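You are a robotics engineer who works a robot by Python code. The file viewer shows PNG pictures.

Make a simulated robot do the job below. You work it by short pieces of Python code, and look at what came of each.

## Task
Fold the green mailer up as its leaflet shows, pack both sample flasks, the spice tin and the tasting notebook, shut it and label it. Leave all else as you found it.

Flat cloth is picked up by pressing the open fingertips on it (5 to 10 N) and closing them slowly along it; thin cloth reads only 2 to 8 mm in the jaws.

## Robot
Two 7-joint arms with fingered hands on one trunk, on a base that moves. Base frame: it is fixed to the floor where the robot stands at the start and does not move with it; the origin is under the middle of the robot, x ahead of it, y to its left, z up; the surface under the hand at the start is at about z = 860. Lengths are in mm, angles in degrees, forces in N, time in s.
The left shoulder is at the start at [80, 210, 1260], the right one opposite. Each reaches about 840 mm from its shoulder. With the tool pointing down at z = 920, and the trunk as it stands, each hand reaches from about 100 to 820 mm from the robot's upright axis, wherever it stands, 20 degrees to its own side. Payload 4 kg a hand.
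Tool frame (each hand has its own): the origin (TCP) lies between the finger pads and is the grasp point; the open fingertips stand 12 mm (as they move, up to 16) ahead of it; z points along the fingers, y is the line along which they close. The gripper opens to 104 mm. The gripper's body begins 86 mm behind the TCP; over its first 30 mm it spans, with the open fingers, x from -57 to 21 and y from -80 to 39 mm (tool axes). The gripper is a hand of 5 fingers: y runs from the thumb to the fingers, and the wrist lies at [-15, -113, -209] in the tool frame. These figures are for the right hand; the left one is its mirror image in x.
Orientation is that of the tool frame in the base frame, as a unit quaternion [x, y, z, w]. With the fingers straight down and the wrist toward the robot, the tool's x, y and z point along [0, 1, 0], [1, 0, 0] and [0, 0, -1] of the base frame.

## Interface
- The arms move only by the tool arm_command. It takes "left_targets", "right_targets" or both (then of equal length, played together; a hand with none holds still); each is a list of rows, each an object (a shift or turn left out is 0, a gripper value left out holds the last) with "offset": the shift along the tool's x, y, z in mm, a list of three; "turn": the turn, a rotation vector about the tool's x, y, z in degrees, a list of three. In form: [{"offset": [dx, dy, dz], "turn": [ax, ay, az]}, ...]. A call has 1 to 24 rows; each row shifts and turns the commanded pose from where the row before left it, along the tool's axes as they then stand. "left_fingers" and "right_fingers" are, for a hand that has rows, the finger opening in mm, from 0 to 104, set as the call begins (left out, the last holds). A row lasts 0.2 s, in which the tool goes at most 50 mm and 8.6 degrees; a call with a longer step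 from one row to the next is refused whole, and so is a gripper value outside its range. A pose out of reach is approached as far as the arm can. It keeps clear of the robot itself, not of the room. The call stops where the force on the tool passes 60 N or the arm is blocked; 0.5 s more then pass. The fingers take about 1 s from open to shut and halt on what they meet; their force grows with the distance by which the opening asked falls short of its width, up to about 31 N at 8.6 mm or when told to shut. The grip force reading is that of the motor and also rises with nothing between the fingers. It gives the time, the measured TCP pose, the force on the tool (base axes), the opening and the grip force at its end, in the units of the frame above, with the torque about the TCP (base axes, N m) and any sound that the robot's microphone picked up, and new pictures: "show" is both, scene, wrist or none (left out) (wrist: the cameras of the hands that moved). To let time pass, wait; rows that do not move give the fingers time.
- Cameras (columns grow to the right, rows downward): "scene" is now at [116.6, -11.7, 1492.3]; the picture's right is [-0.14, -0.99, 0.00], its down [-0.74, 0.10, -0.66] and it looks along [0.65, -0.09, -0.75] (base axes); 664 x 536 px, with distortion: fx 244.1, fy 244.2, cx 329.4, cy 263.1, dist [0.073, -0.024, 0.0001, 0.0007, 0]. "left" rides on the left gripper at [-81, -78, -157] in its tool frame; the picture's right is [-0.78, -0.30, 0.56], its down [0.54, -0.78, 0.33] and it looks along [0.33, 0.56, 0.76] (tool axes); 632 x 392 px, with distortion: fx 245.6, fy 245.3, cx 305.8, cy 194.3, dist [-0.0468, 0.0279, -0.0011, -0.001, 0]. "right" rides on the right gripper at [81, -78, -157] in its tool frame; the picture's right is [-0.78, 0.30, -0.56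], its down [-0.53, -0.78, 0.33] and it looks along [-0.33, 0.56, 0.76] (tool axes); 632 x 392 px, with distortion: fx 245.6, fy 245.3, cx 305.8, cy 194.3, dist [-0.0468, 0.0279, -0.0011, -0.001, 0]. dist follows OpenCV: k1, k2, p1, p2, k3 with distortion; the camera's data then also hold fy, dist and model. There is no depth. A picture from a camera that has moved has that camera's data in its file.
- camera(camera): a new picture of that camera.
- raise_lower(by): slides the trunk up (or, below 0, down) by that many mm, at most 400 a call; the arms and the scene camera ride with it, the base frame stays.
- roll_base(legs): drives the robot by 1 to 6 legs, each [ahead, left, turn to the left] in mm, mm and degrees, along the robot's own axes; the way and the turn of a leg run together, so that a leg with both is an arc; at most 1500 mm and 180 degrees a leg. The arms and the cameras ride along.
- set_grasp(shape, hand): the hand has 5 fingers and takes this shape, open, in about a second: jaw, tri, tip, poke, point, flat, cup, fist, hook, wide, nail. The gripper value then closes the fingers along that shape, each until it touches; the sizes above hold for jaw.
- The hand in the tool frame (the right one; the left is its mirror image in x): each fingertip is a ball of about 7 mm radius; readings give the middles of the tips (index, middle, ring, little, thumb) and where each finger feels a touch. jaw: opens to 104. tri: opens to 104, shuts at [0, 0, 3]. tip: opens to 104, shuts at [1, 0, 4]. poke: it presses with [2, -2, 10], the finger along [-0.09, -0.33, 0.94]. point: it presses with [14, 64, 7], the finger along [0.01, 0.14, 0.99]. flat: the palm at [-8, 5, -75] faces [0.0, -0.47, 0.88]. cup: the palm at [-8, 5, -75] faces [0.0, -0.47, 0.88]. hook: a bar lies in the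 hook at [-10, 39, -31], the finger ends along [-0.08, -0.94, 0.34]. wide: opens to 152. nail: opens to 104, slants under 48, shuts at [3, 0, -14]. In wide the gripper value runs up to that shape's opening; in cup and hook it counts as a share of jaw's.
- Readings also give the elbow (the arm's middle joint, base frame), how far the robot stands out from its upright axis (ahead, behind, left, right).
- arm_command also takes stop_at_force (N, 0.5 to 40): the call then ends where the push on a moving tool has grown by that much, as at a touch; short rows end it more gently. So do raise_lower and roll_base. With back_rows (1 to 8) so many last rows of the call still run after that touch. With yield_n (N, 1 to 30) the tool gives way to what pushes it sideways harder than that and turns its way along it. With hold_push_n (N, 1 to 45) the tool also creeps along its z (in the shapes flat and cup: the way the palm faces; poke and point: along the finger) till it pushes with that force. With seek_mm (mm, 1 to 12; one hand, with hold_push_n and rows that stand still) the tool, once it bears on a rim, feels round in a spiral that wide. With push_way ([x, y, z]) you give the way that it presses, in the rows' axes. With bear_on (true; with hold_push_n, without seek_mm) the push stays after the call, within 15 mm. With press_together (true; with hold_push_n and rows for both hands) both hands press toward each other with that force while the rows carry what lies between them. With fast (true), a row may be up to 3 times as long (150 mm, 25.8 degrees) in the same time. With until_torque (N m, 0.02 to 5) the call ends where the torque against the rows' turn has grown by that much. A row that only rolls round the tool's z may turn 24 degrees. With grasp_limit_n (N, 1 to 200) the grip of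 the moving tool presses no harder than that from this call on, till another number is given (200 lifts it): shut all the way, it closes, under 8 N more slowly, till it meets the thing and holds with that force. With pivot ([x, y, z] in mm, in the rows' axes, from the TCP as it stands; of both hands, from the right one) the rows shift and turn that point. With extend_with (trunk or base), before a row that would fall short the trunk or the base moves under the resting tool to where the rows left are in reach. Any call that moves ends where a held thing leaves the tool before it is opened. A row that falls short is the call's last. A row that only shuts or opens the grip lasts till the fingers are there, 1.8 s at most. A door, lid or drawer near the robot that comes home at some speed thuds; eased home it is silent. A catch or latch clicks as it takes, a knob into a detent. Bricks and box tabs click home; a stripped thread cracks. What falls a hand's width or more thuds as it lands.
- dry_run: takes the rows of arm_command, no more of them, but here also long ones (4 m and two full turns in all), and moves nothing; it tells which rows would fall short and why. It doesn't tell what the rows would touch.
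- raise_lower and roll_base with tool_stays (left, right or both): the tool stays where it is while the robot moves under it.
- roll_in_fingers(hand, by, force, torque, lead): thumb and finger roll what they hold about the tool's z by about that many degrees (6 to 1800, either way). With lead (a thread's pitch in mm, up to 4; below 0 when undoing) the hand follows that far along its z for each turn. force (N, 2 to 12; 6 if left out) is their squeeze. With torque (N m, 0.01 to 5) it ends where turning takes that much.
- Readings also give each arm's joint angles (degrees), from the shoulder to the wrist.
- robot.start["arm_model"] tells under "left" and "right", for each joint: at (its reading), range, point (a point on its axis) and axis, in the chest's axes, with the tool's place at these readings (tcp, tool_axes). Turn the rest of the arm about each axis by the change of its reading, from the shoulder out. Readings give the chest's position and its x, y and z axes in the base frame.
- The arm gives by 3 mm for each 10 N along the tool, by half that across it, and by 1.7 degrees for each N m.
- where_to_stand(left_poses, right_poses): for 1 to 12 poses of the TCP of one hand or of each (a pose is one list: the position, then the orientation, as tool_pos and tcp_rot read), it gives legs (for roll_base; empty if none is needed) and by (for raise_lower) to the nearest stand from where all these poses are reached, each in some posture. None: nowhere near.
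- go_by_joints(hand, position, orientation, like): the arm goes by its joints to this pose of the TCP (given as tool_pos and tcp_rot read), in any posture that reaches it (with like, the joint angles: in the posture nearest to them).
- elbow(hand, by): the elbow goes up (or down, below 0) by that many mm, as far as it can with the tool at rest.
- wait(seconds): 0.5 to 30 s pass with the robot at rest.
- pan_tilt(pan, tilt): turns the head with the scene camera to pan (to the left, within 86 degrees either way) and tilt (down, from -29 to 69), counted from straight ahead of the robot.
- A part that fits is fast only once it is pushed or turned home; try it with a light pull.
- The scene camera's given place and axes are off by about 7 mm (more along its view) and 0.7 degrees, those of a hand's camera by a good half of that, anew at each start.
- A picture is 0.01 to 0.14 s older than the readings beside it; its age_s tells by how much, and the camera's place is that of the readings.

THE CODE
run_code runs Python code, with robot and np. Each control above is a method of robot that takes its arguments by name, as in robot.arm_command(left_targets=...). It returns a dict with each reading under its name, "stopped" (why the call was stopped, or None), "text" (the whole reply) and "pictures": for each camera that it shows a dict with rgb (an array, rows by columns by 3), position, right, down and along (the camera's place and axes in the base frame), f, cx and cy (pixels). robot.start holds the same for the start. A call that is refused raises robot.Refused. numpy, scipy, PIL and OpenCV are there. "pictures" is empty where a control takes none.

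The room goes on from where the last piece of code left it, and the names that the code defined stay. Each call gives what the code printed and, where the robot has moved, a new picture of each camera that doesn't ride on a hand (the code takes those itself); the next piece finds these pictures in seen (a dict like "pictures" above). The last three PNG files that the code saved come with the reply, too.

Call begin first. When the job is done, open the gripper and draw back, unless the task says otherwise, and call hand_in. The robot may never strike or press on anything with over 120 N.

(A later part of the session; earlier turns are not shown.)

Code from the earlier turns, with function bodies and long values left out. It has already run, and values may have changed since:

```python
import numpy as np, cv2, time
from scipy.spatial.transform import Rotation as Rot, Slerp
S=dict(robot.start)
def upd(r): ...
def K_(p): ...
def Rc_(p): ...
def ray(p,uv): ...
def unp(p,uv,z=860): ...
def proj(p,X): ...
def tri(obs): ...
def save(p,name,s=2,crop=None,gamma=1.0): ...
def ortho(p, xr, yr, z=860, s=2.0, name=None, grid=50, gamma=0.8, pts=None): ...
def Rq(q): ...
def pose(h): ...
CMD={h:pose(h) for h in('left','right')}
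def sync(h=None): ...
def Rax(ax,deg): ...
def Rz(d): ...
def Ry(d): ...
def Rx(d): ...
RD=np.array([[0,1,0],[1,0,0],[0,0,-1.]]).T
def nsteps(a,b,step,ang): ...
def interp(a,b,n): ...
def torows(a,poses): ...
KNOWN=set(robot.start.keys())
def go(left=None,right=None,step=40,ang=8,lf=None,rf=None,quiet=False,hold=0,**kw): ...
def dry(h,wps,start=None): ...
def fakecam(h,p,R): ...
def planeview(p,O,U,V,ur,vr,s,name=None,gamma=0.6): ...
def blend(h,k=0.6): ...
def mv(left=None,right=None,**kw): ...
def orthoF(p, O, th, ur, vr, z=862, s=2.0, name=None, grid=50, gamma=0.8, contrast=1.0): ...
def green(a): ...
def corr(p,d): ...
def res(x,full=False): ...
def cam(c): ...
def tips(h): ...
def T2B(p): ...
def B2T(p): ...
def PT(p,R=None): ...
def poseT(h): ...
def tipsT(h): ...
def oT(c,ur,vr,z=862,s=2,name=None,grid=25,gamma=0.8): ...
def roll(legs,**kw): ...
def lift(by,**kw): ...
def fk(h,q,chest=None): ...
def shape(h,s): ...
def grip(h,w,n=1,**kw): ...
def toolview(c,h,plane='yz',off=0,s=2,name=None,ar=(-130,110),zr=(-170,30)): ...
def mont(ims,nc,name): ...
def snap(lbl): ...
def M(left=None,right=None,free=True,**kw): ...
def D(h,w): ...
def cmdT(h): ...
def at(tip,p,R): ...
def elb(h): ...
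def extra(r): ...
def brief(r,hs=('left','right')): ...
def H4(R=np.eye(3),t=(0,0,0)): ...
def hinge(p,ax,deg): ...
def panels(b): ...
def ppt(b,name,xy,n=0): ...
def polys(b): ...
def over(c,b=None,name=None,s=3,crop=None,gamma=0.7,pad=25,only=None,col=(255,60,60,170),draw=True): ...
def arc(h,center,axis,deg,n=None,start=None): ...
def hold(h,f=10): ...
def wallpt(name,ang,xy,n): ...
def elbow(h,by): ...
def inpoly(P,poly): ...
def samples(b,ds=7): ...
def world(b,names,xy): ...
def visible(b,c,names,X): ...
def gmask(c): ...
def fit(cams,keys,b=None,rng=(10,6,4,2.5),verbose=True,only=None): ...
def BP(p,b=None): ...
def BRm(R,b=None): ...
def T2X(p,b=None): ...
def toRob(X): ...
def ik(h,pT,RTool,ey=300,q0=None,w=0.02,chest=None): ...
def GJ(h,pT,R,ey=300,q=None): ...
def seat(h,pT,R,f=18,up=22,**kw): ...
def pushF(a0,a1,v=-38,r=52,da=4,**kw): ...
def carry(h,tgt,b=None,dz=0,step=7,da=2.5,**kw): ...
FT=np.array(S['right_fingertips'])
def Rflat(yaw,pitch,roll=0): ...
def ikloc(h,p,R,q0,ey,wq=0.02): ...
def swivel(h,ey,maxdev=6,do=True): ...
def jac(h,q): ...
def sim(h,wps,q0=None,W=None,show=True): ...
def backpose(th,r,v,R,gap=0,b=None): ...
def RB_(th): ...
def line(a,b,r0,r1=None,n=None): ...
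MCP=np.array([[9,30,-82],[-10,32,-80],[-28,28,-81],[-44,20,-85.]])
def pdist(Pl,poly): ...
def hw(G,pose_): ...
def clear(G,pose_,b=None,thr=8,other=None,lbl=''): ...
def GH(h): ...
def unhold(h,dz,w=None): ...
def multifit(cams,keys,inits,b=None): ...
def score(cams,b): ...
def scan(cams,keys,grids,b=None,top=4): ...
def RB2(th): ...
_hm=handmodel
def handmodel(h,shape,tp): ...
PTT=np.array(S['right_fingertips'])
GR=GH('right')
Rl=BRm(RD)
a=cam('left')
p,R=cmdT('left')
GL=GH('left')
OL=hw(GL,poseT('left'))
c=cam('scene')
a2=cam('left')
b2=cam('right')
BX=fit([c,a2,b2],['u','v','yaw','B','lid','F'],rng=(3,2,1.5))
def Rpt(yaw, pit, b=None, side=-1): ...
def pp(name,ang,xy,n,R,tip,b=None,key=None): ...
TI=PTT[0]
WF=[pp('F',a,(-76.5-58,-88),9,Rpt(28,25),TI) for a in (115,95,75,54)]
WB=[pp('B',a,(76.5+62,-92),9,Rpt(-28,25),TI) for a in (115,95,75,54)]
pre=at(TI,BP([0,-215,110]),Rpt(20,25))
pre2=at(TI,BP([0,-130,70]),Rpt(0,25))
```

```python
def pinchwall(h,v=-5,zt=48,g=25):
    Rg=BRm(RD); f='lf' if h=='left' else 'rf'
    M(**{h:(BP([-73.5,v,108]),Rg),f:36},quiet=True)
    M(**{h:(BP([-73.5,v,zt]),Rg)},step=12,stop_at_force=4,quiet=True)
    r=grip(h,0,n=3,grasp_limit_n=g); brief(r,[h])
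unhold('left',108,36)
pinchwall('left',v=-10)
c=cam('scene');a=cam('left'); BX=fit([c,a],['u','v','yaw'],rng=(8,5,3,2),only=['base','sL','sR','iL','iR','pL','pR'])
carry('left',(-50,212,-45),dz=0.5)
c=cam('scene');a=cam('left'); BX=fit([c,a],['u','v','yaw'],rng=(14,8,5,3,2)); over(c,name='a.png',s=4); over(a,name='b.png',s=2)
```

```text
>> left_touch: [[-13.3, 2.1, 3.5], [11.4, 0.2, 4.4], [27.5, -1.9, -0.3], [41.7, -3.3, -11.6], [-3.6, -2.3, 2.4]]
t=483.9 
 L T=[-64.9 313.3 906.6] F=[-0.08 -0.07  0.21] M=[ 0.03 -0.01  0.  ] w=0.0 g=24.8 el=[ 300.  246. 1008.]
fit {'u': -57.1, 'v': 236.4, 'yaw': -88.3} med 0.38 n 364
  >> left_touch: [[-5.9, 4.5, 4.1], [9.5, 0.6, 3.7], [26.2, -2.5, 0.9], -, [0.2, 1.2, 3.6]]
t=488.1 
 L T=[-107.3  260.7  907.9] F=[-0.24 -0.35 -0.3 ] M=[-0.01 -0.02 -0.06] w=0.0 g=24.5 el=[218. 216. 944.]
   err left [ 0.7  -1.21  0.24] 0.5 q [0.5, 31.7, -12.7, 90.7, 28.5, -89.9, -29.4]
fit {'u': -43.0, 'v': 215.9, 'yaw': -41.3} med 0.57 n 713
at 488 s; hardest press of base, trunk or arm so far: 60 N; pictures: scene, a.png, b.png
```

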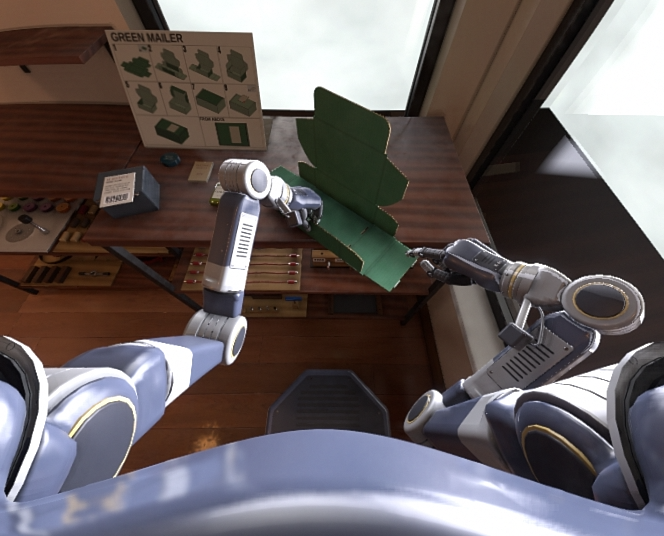

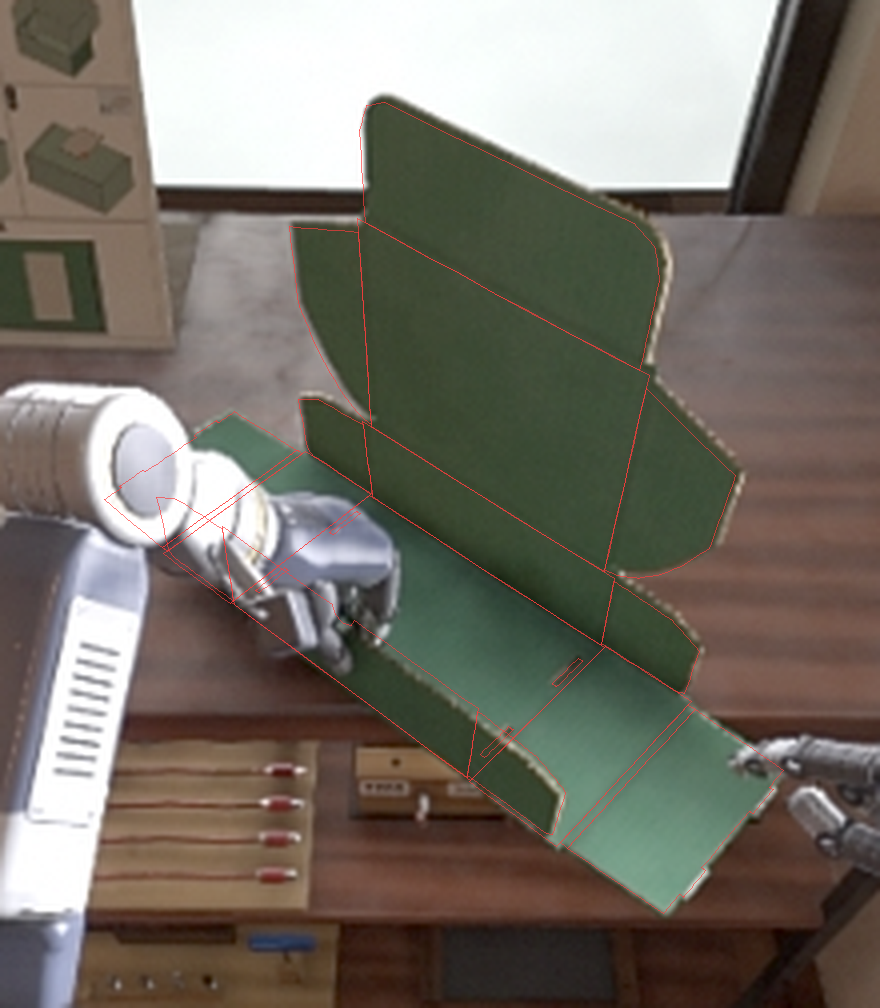

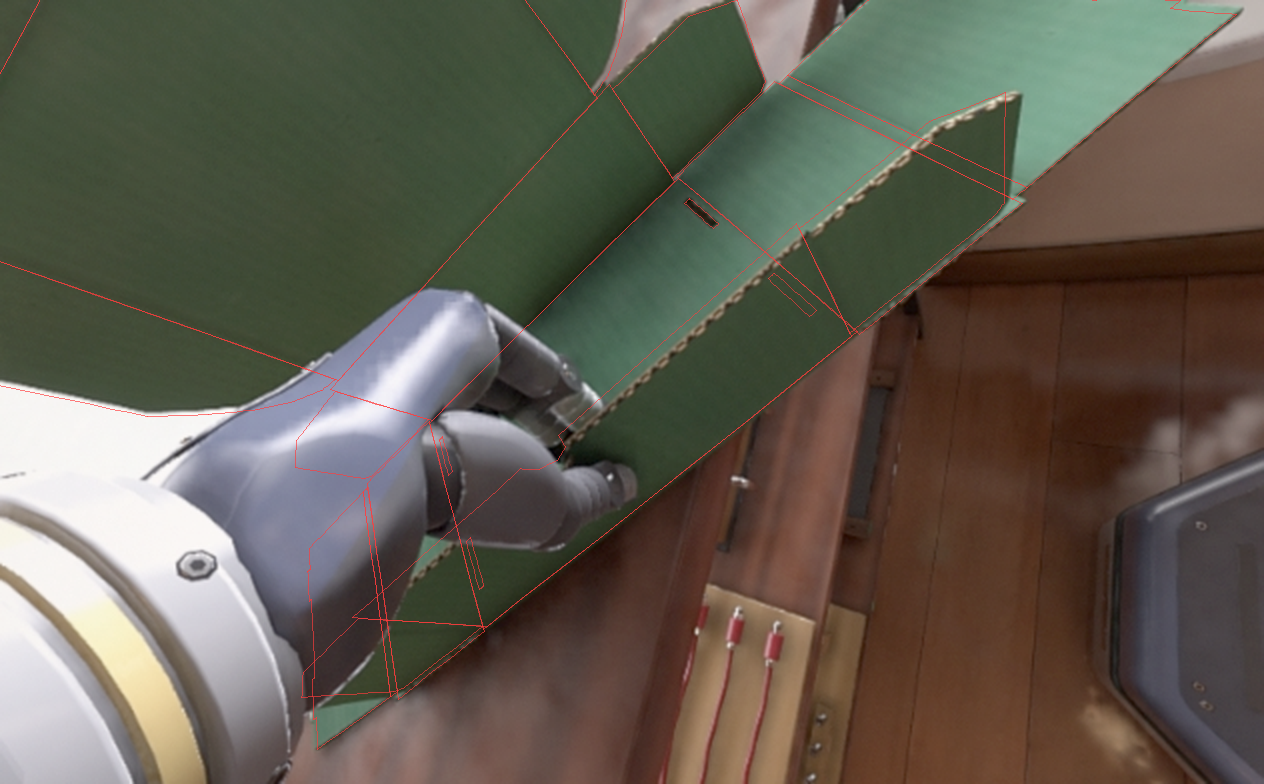

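```python
grip('left',40); p,R=cmdT('left'); M(left=(p+[0,0,62],None),step=15,quiet=True)
lift(50,tool_stays='both')
r=roll([[-45,0,0]],tool_stays='both')
c=cam('scene');a=cam('left'); BX=fit([c,a],['u','v','yaw','F'],rng=(6,4,2.5,1.5))
Rl=BRm(RD)
M(left=(BP([-10,40,105]),Rl),lf=60,quiet=True); a=cam('left')
seat('left',BP([-10,40,0]),Rl,16); print(T2X(tipsT('left')))
GL=GH('left'); OL=hw(GL,poseT('left'))
c=cam('scene');a2=cam('left');b2=cam('right')
BX=fit([c,a,a2,b2],['u','v','yaw','B','lid','F'],rng=(3,2,1.5)); brief(S); print(S['right_joint angles'])
over(c,name='a.png',s=4);over(a2,name='b.png',s=2);over(b2,name='c.png',s=2)
```

```text
[-34.8, 5.6, 1258.1] [-635.0, 205.0] None
base T [-671.99  208.85    0.  ] -0.09999999999999964 None [639.0, 270.0, 275.0, 406.0]
fit {'u': -42.8, 'v': 216.0, 'yaw': -41.4, 'F': 89.5} med 0.51 n 828
  >> left_touch: [-, [6.5, 36.4, 12.1], -, -, -]
  >> left_still pressing with: 16 | left_touch: [[-10.9, 39.2, 11.7], [8.7, 37.5, 12.1], -, -, [-4.7, -45.3, 11.1]]
t=500.5 
 L T=[-22.2 253.2 874.5] F=[-1.23  0.48 13.21] M=[ 0.28  0.43 -0.02] w=62.7 g=3.5 el=[ 281.  198. 1038.]
[[ 27.51  35.75  10.33]
 [ 28.47  53.16  11.88]
 [ 27.24  69.46  13.93]
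 [ 29.59  84.61  26.38]
 [-49.34  41.37  10.67]]
fit {'u': -43.9, 'v': 217.3, 'yaw': -41.5, 'B': 90.1, 'lid': 1.5, 'F': 90.5} med 0.54 n 1514
t=500.5 
 L T=[-22.2 253.2 874.5] F=[-1.23  0.48 13.21] M=[ 0.28  0.43 -0.02] w=62.7 g=3.5 el=[ 281.  198. 1038.] 
 R T=[-278.7  -10.5  964.5] F=[ 0.03 -0.17 -0.04] M=[-0.03 -0.03 -0.02] w=0.1 g=0.0 el=[  64. -199.  959.]
[-18.8, 0.5, 54.5, 119.1, 54.4, -95.5, -58.2]
at 500 s; hardest press of base, trunk or arm so far: 60 N; pictures: scene, a.png, b.png, c.png
```

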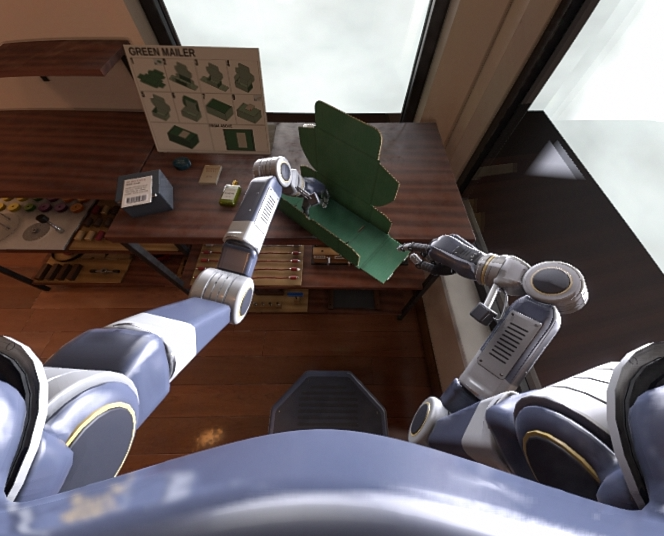

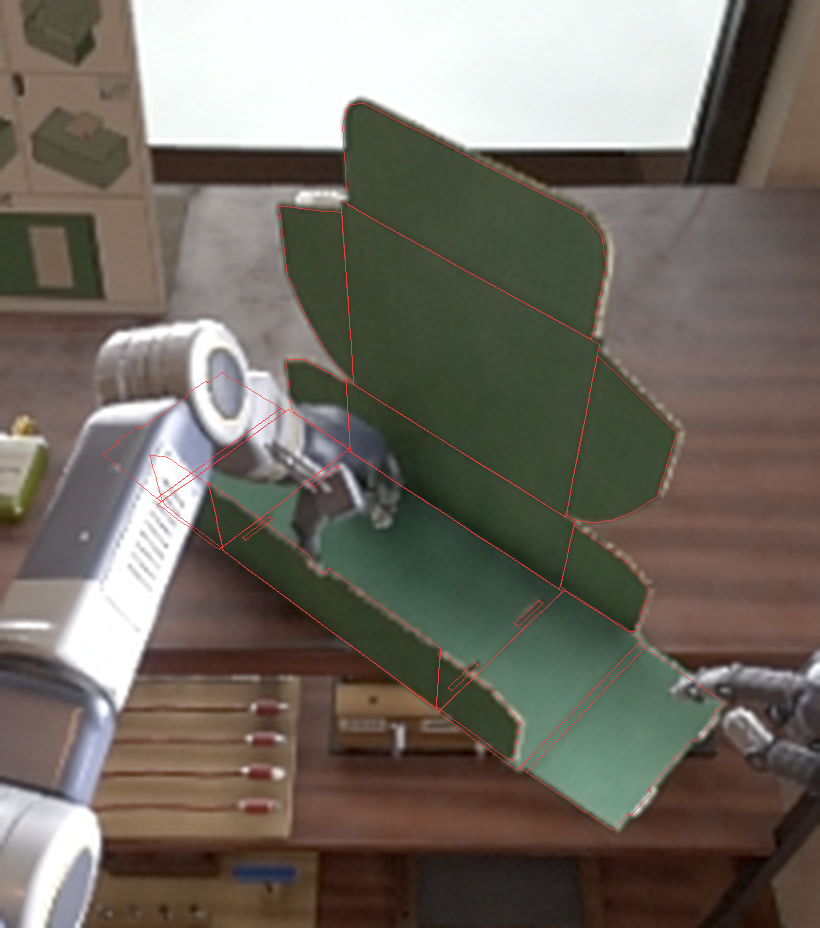

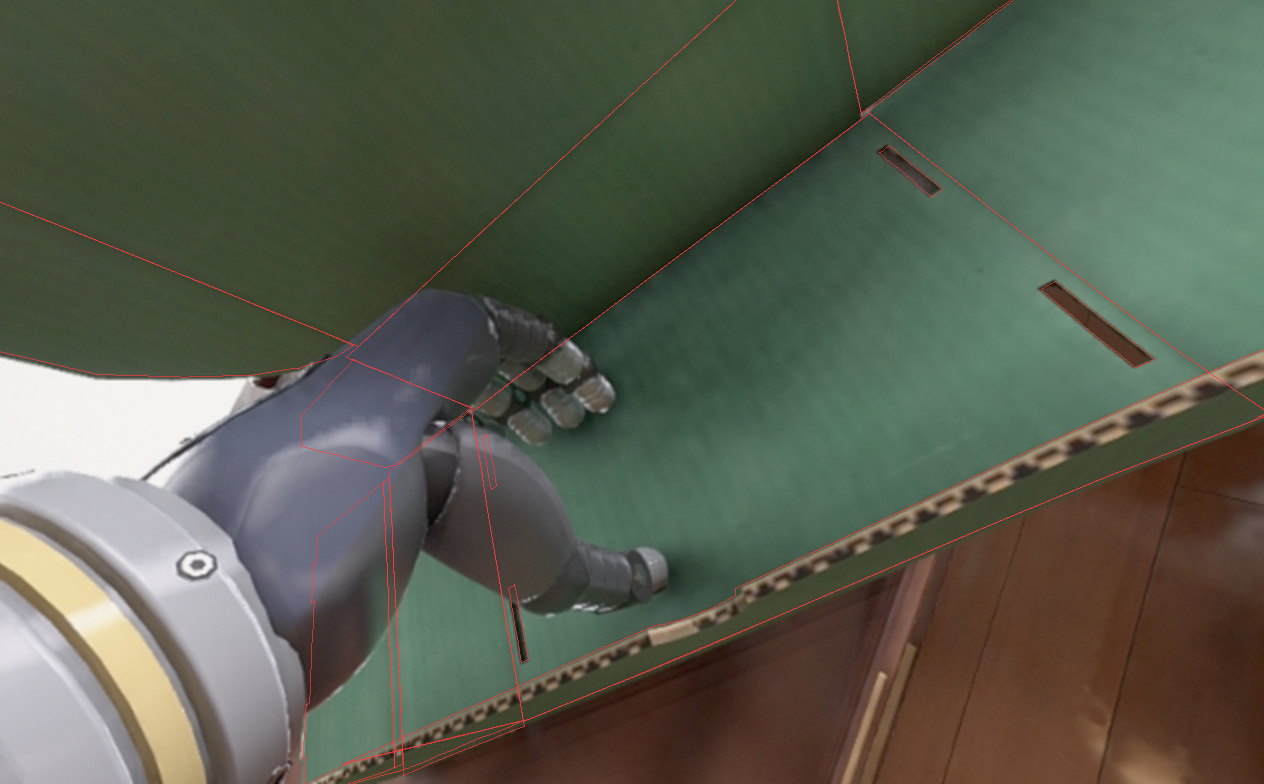

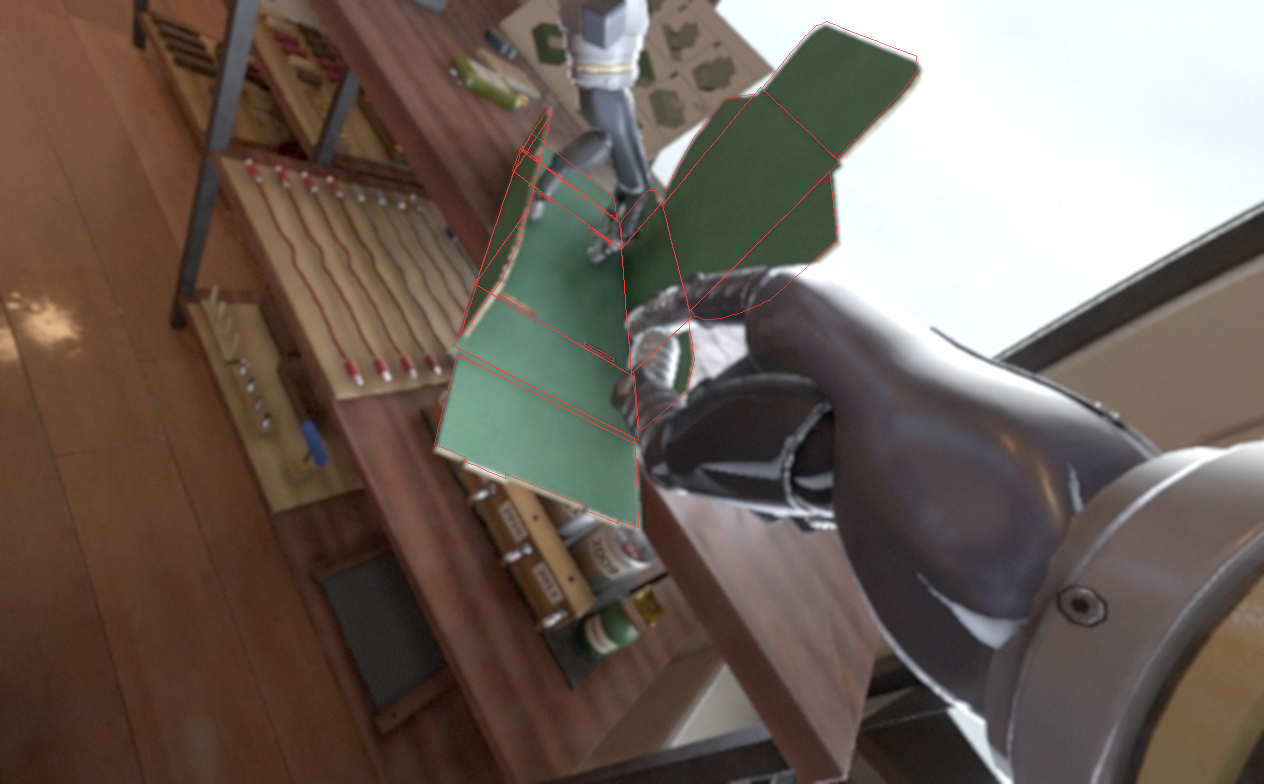

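```python
def earpath(key,angs,tip,side=-1,r=52,zz=30,pit=22,y0=35,y1=-12,b=None):
    su=-1 if key[1]=='F' else 1; out=[]
    for a in angs:
        yaw=np.interp(a,[0,125],[y0,y1])*su*(-side)
        out.append(pp(key,a,(su*(76.5+zz),side*(115.5+r)),-10,Rpt(yaw,pit,b,side),tip,b=b))
    return out
EB=earpath('eBR',[-20,0,30,60,90,110,125],TI); EF=earpath('eFR',[-20,0,30,60,90,110,125],TI)
for w,b in EB: clear(GR,w,b,other=OL,lbl=f"B{b['eBR']}")
for w,b in EF: b['eBR']=90; clear(GR,w,b,other=OL,lbl=f"F{b['eFR']}")
preB=at(TI,BP([115,-215,100]),Rpt(35,22)); preF=at(TI,BP([-115,-215,100]),Rpt(-35,22)); mid=at(TI,BP([0,-215,100]),Rpt(0,22))
o=sim('right',[preB]+[w for w,b in EB]+[mid,preF]+[w for w,b in EF])
```

```text
B-20 index-eBR:2
B0 index-eBR:2
B30 index-eBR:2
B60 index-eBR:2
B90 index-eBR:2
B110 index-eBR:2
B125 index-eBR:1
F-20 index-eFR:2
F0 index-eFR:1
F30 index-eFR:1
F60 index-eFR:2
F90 index-eFR:2
F110 index-eFR:2
F125 index-eFR:2 middle-eBR:4 ring-eBR:7
  sim [  24.   67.   30.   14.   25. -105. -113.] el [ 324. -311. 1124.] err 0.3
  sim [  30.   79.   29.  -29.   23.  -77. -124.] el [ 331. -350. 1186.] err 27.2
  sim [  23.   68.   30.   -3.   25.  -89. -119.] el [ 327. -308. 1128.] err 0.4
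  sim [   7.   44.   38.   46.   32. -100. -104.] el [ 271. -223. 1030.] err 0.0
  sim [ -6.  31.  44.  66.  38. -94. -92.] el [ 218. -183.  995.] err 0.0
  sim [-19.  22.  47.  79.  42. -81. -80.] el [ 165. -164.  975.] err 0.0
  sim [-27.  17.  48.  84.  41. -70. -71.] el [ 138. -162.  968.] err 0.0
  sim [-32.  15.  48.  86.  39. -62. -63.] el [ 124. -163.  965.] err 0.0
  sim [-16.  15.  52. 101.  47. -98. -72.] el [ 135. -176.  966.] err 0.0
  sim [-11. -36. -10. 133. -11. -38.   6.] el [-115. -248. 1028.] err 0.0
  sim [ -6. -26. -16. 115. -17. -32.  12.] el [ -70. -229.  996.] err 0.0
  sim [ -8. -25. -10. 115. -11. -32.   7.] el [ -66. -234.  993.] err 0.0
  sim [-27. -19.  18. 111.  28. -37. -26.] el [ -31. -255.  980.] err 0.0
  sim [-30.  -7.  35. 102.  47. -54. -53.] el [  25. -225.  962.] err 0.0
  sim [-25.   9.  40.  90.  48. -72. -70.] el [  99. -185.  960.] err 0.0
  sim [-20.  18.  40.  82.  46. -79. -77.] el [ 143. -171.  968.] err 0.0
  sim [-18.  23.  38.  75.  44. -83. -82.] el [ 170. -167.  976.] err 0.0
at 500 s; hardest press of base, trunk or arm so far: 60 N; pictures: none, as the robot has not moved
```

```python
EB=earpath('eBR',[-20,0,30,60,90,110,122],TI,y0=12,y1=-10)
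for w,b in EB: clear(GR,w,b,other=OL,lbl=f"B{b['eBR']}")
preB=at(TI,BP([112,-215,90]),Rpt(12,22))
o=sim('right',[preB]+[w for w,b in EB])
M(right=[preB,EB[0][0]],step=25)
print(T2X(tipsT('right'))[0],S['stands out'])
r=M(right=[w for w,b in earpath('eBR',np.linspace(-12,122,22),TI,y0=12,y1=-10)],free=False,hold=2)
BX['eBR']=122
c=cam('scene');a=cam('left');b2=cam('right'); over(c,name='a.png',s=4);over(a,name='b.png',s=2);over(b2,name='c.png',s=2)
```

```text
B-20 index-eBR:0
B0 index-eBR:2
B30 index-eBR:2
B60 index-eBR:2
B90 index-eBR:2
B110 index-eBR:2
B122 index-eBR:2
  sim [  11.   44.   42.   59.   31. -106.  -95.] el [ 273. -234. 1034.] err 0.0
  sim [  7.  43.  42.  48.  31. -93. -99.] el [ 269. -220. 1029.] err 0.0
  sim [  4.  39.  43.  55.  33. -95. -98.] el [ 255. -210. 1018.] err 0.0
  sim [ -5.  30.  46.  69.  37. -93. -91.] el [ 214. -183.  993.] err 0.0
  sim [-15.  23.  49.  78.  41. -86. -83.] el [ 173. -168.  977.] err 0.0
  sim [-24.  18.  50.  83.  42. -76. -75.] el [ 143. -163.  969.] err 0.0
  sim [-29.  17.  49.  84.  41. -69. -70.] el [ 134. -161.  967.] err 0.0
  sim [-30.  17.  49.  84.  40. -66. -67.] el [ 132. -159.  968.] err 0.0
  >> left_still pressing with: 16 | left_touch: [-, [9.3, 36.1, 11.6], -, -, [-3.9, -41.5, 10.8]]
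t=502.6 STOP:stopped in row 9 (left hand): the held thing left the tool; the commanded pose is now the measured one 
 R T=[-141.4  -70.8  929.7] F=[-0.55 -0.31 -0.2 ] M=[ 0.01  0.01 -0.01] w=0.1 g=0.0 el=[ 256. -221. 1015.]
   err right [0. 0. 0.] 0.0 q [7.7, 38.9, 42.4, 69.2, 34.9, -108.3, -90.2]
[  94.6  -225.25   93.46] [723.0, 270.0, 278.0, 502.0]
  >> left_still pressing with: 16 | left_touch: [-, -, -, -, [-3.8, -43.2, 12.5]] | right_touch: [[11.5, 70.0, 4.6], -, -, -, -]
  >> left_still pressing with: 16 | left_touch: [-, [9.0, 35.9, 11.9], -, -, [-4.6, -42.7, 11.5]] | right_touch: [[10.1, 69.6, 5.2], -, -, -, -]
t=509.4 
 R T=[-125.8   76.   863.1] F=[-0.67 -0.38  0.06] M=[0.02 0.   0.01] w=95.9 g=0.1 el=[ 132. -165.  966.]
   err right [ 0.74 -1.51 -1.07] 0.5 q [-27.6, 16.0, 45.4, 84.4, 41.1, -66.1, -66.6]
at 509 s; hardest press of base, trunk or arm so far: 60 N; pictures: scene, a.png, b.png, c.png
```

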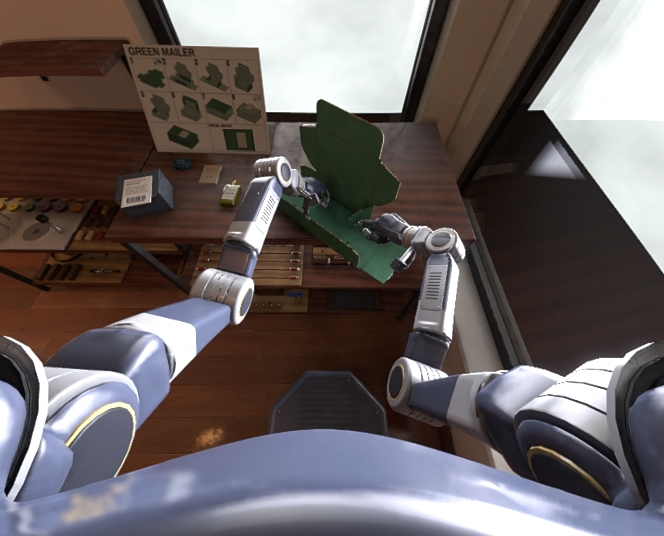

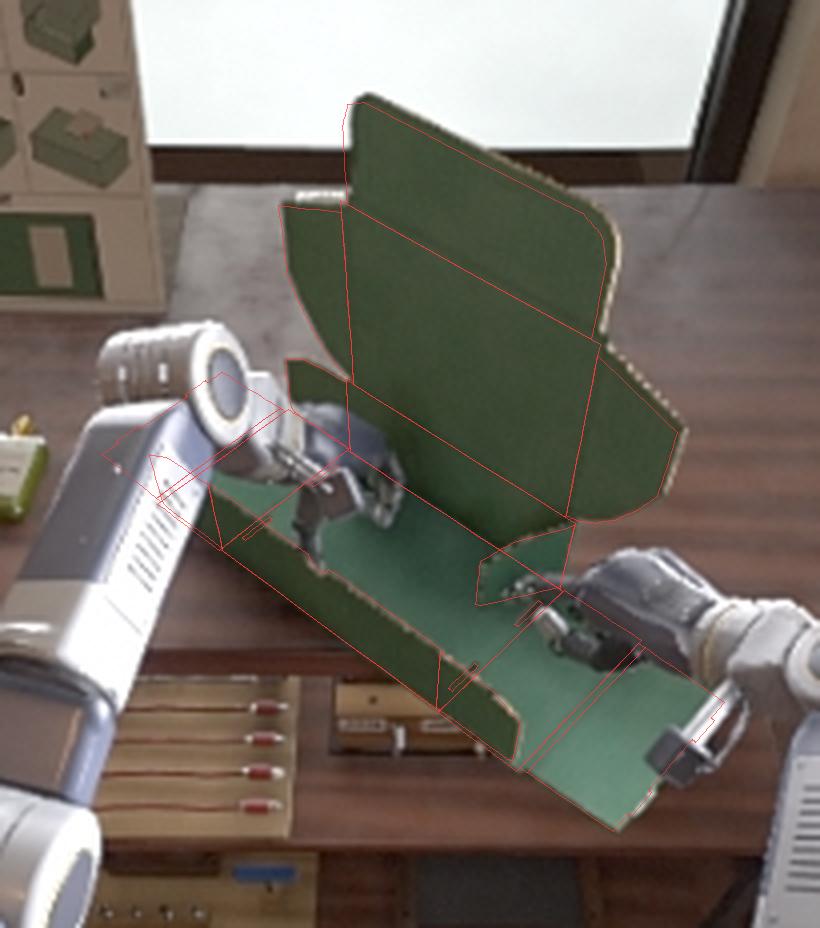

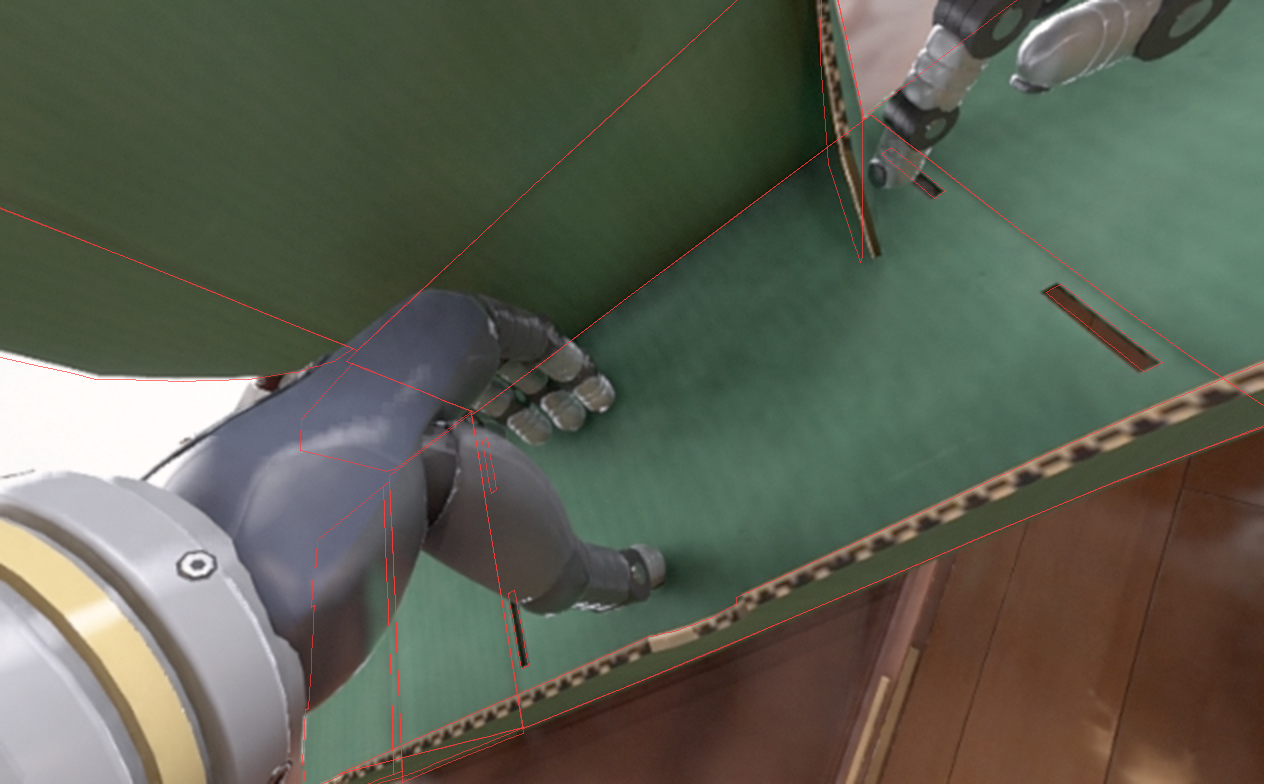

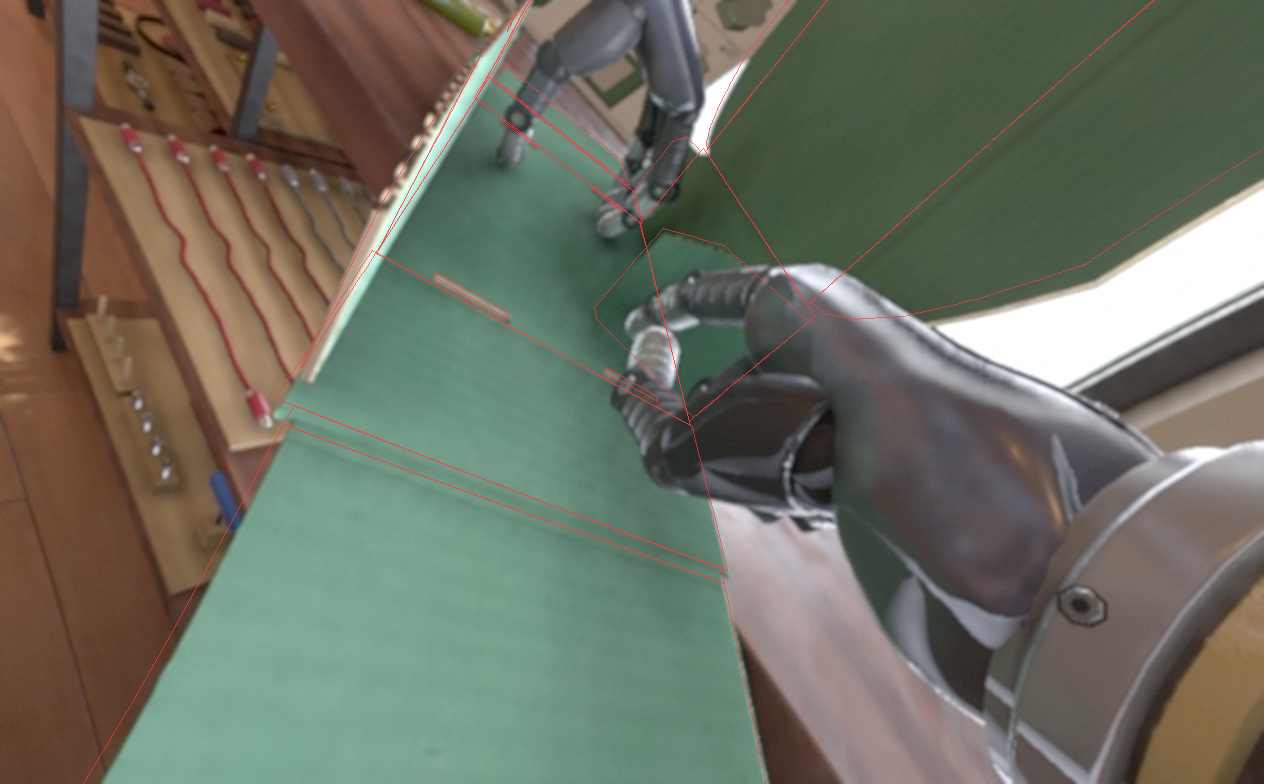

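```python
def go(left=None,right=None,step=40,ang=8,lf=None,rf=None,quiet=False,hold=0,**kw):
    W={h:w for h,w in(('left',left),('right',right)) if w is not None}
    for h in W:
        if isinstance(W[h],tuple): W[h]=[W[h]]
    n=max(len(w) for w in W.values())
    seq={h:[] for h in W}; cur={h:CMD[h] for h in W}
    for i in range(n):
        tg={}
        for h in W:
            w=W[h][min(i,len(W[h])-1)]
            tg[h]=(np.array(w[0],float) if w[0] is not None else cur[h][0], np.array(w[1]) if w[1] is not None else cur[h][1])
        k=max(nsteps(cur[h],tg[h],step,ang) for h in W)
        for h in W: seq[h]+=interp(cur[h],tg[h],k); cur[h]=tg[h]
    for h in W: seq[h]+=[cur[h]]*hold
    N=len(next(iter(seq.values()))); i=0; tries=0
    while i<N:
        a=dict(kw)
        for h in W: a[h+'_targets']=torows(CMD[h],seq[h][i:i+24])
        if lf is not None: a['left_fingers']=lf
        if rf is not None: a['right_fingers']=rf
        r=upd(robot.arm_command(**a))
        st=r['stopped']
        if st or i+24>=N: extra(r)
        else:
            t=[l for l in r['text'].split('\n') if any(k in l for k in('sound','heard','click','leant','reach','thud'))]
            if t: print('  >>',t)
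        if st and 'held thing left' in st and not any(f'({h} hand)' in st for h in W) and tries<4:
            tries+=1
            for h in W: sync(h)
            h0=next(iter(W)); lo=i; hi=min(i+24,N)
            ds=[np.linalg.norm(seq[h0][j][0]-CMD[h0][0])+4*np.degrees(Rot.from_matrix(seq[h0][j][1].T@CMD[h0][1]).magnitude()) for j in range(lo,hi)]
            i=lo+int(np.argmin(ds)); print('  (holder signal; going on)'); continue
        for h in W: CMD[h]=seq[h][i:i+24][-1]
        if st or 'hold_push_n' in kw or 'yield_n' in kw:
            for h in W: sync(h)
            if st: break
        i+=24
    if not quiet or r['stopped']:
        brief(r,list(W))
    return r
def extra(r):
    L=[l for l in r['text'].split('\n') if l.split(':')[0] not in KNOWN and 'joints allow' not in l and not l.startswith('stopped in row') and 'mean force' not in l and 'mean torque' not in l and l!='hardest press of base, trunk or arm so far: 60 N' and l!='stops so far: 1']
    pr=[l.split('_')[0] for l in L if 'still pressing' in l]
    L=[l for l in L if 'still pressing' not in l and not any(l.startswith(h+'_touch') for h in pr)]
    if L: print('  >>',' | '.join(L))
def look(keys,rng=(4,3,2),names=('scene','left','right'),show=True,**kw):
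    global BX,CS
    CS=[cam(n) for n in names]
    if keys: BX=fit(CS,keys,rng=rng,**kw)
    if show:
        for c_,fn in zip(CS,'abc'): over(c_,name=fn+'.png',s=4 if c_['name']=='scene' else 1.8)
    return CS
M(right=[w for w,b in earpath('eBR',np.linspace(115,55,9),TI,y0=12,y1=-10)],free=False)
M(right=at(TI,BP([0,-215,100]),Rpt(0,22)))
BX['eBR']=84
look(['u','v','yaw','eBR','B','lid','F'])
```

```text
t=511.6 
 R T=[-145.2   19.5  863.2] F=[-0.82  0.05 -0.3 ] M=[-0.    0.01  0.  ] w=0.0 g=0.1 el=[ 176. -177.  974.]
t=512.7 
 R T=[-214.8   -1.2  932.3] F=[ 1.1  0.1 -1.4] M=[-0.    0.02 -0.01] w=0.0 g=0.0 el=[ 135. -180.  962.]
fit {'u': -42.8, 'v': 217.4, 'yaw': -41.4, 'eBR': 81.0, 'B': 87.8, 'lid': 2.9, 'F': 90.2} med 0.54 n 1288
at 513 s; hardest press of base, trunk or arm so far: 60 N; pictures: scene, a.png, b.png, c.png
```

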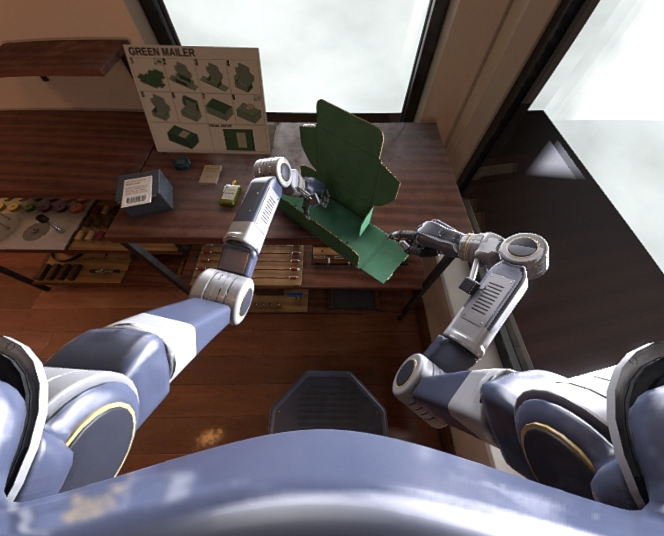

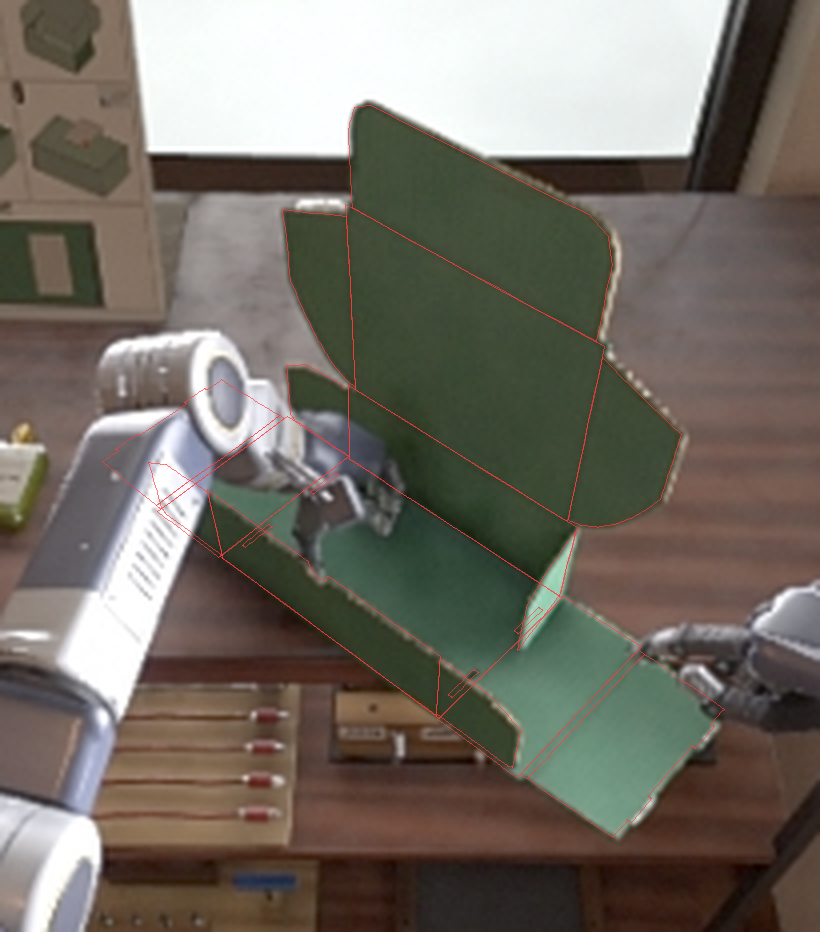

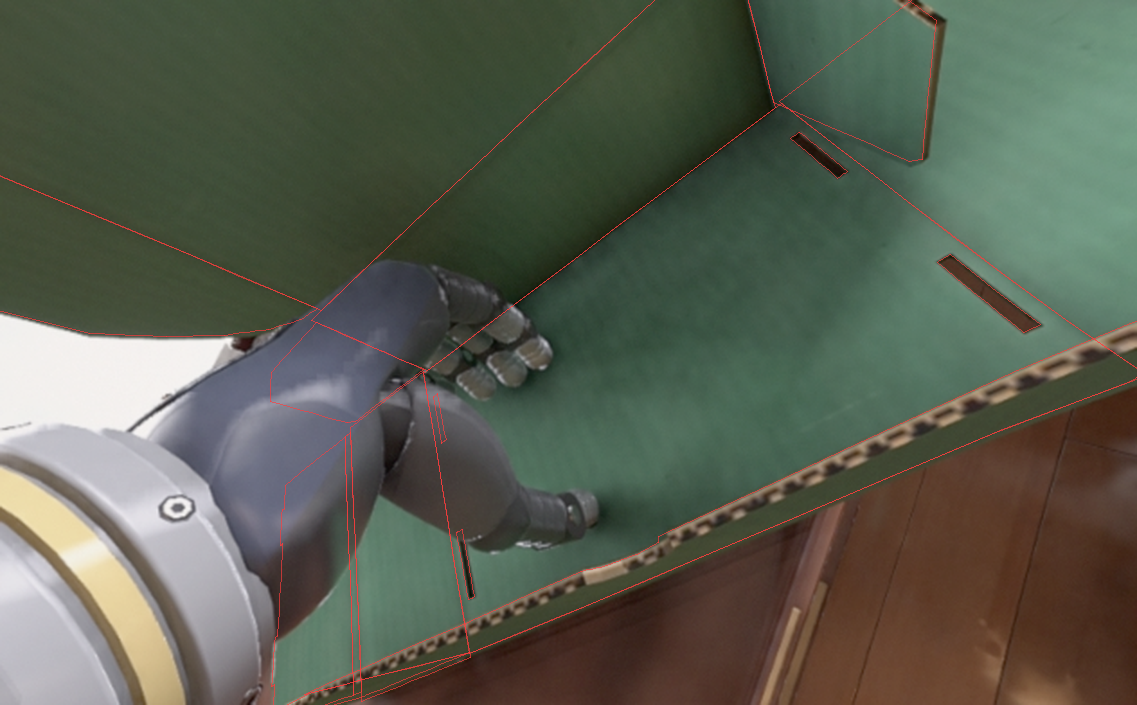

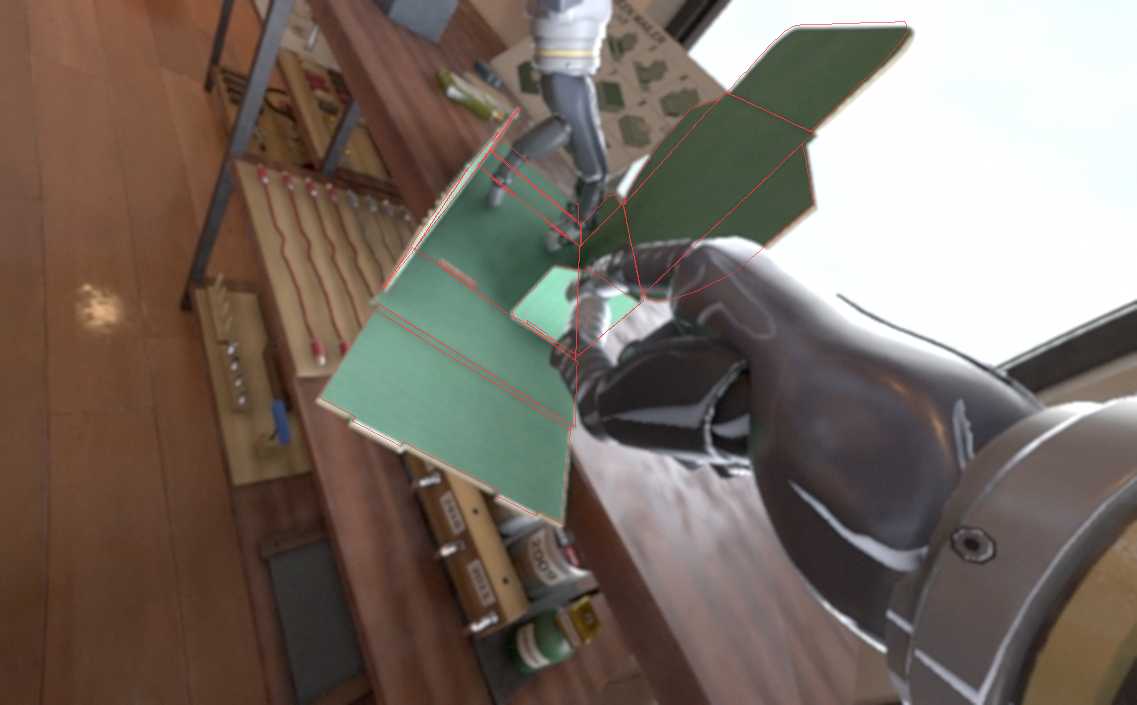

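```python
def P_(L): return [w for w,b in L]
M(right=P_(earpath('eBR',[55],TI,y0=12,y1=-10)),step=25,quiet=True)
M(right=P_(earpath('eBR',np.linspace(60,132,14),TI,y0=12,y1=-10)),free=False,hold=2)
M(right=P_(earpath('eBR',np.linspace(125,55,9),TI,y0=12,y1=-10)),free=False,quiet=True)
BX['eBR']=90
EF=earpath('eFR',[-20,0,30,60,90,110,132],TI,y0=25,y1=-10)
for w,b in EF: clear(GR,w,b,other=OL,lbl=f"F{b['eFR']}")
mid=at(TI,BP([0,-220,95]),Rpt(0,22)); preF=at(TI,BP([-112,-220,95]),Rpt(-25,22))
o=sim('right',[mid,preF]+P_(EF))
M(right=mid)
look(['u','v','yaw','eBR','B','lid','F'],show=False)
```

```text
>> right_touch: [[11.6, 69.4, 4.9], -, -, -, -]
t=517.5 
 R T=[-119.3   80.4  866.4] F=[-0.73 -0.6  -0.2 ] M=[-0.01 -0.02  0.03] w=0.0 g=0.0 el=[ 136. -161.  967.]
F-20 index-eFR:0
F0 index-eFR:1
F30 index-eFR:2
F60 index-eFR:1
F90 index-eFR:1
F110 index-eFR:1
F132 index-eFR:2 middle-eBR:1 ring-eBR:3
  sim [-14.  13.  50. 100.  49. -97. -73.] el [ 129. -182.  965.] err 0.0
  sim [-17. -35.   8. 131.  22. -40. -20.] el [-104. -263. 1024.] err 0.0
  sim [-15. -24.  -0. 114.  13. -33. -16.] el [ -57. -247.  993.] err 0.0
  sim [-17. -23.   5. 114.  20. -34. -21.] el [ -52. -248.  990.] err 0.0
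  sim [-24. -15.  23. 108.  43. -45. -45.] el [ -15. -243.  975.] err 0.0
  sim [-23.  -3.  32.  99.  50. -61. -60.] el [  43. -214.  961.] err 0.0
  sim [-20.  10.  35.  89.  49. -73. -71.] el [ 105. -189.  961.] err 0.0
  sim [-17.  16.  35.  82.  47. -78. -76.] el [ 139. -180.  967.] err 0.0
  sim [-17.  21.  33.  77.  46. -79. -78.] el [ 160. -175.  973.] err 0.0
t=521.1 
 R T=[-220.8   -5.1  925.8] F=[0.45 0.29 0.3 ] M=[ 0.01  0.01 -0.01] w=0.0 g=0.0 el=[ 133. -176.  964.]
fit {'u': -42.5, 'v': 217.7, 'yaw': -41.3, 'eBR': 87.9, 'B': 85.9, 'lid': 2.1, 'F': 90.1} med 0.57 n 1261
at 521 s; hardest press of base, trunk or arm so far: 60 N; pictures: scene
```

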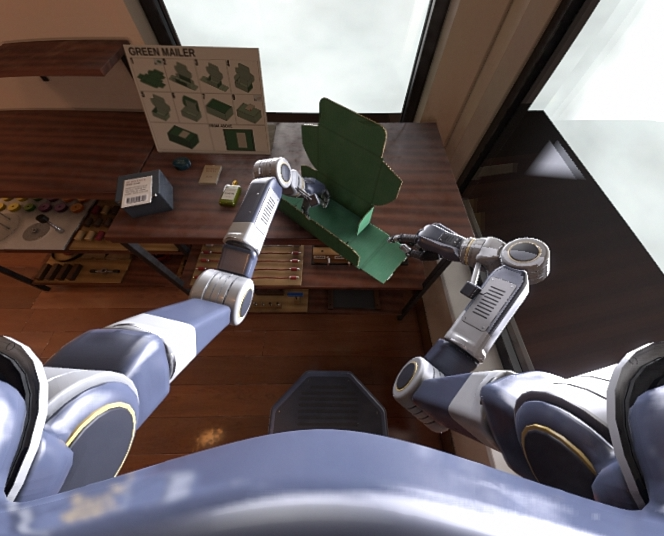

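```python
for w,b in earpath('eFR',[90,110,133],TI,y0=25,y1=5): clear(GR,w,b,other=OL,lbl=f"F{b['eFR']}")
EF=earpath('eFR',[-20],TI,y0=25,y1=5)
M(right=[preF,EF[0][0]],step=25); print(T2X(tipsT('right'))[0])
M(right=P_(earpath('eFR',np.linspace(-12,133,23),TI,y0=25,y1=5)),free=False,hold=2)
M(right=P_(earpath('eFR',np.linspace(125,55,9),TI,y0=25,y1=5)),free=False,quiet=True)
M(right=mid)
BX['eFR']=88
_=look(['u','v','yaw','eBR','eFR','B','lid','F'])
```

```text
F90 index-eFR:2
F110 index-eFR:2
F133 index-eFR:1
t=523.7 
 R T=[-277.1  125.8  866.5] F=[-0.3   1.06 -0.3 ] M=[ 0.01  0.01 -0.02] w=0.0 g=0.1 el=[ -59. -251.  990.]
[-103.36 -165.25   30.22]
  >> right_touch: [[18.3, 70.1, 4.9], -, -, -, -]
t=529.6 
 R T=[-158.8  121.6  864.8] F=[-0.41 -1.45 -0.18] M=[0.   0.   0.01] w=0.2 g=0.1 el=[  95. -194.  958.]
t=532.9 
 R T=[-218.8   -1.4  930.2] F=[-0.53 -0.41  0.1 ] M=[0.02 0.01 0.02] w=0.2 g=0.1 el=[ 125. -185.  962.]
fit {'u': -42.0, 'v': 217.9, 'yaw': -41.3, 'eBR': 87.8, 'eFR': 88.7, 'B': 87.7, 'lid': -1.3, 'F': 87.4} med 0.58 n 1229
at 533 s; hardest press of base, trunk or arm so far: 60 N; pictures: scene, a.png, b.png, c.png
```

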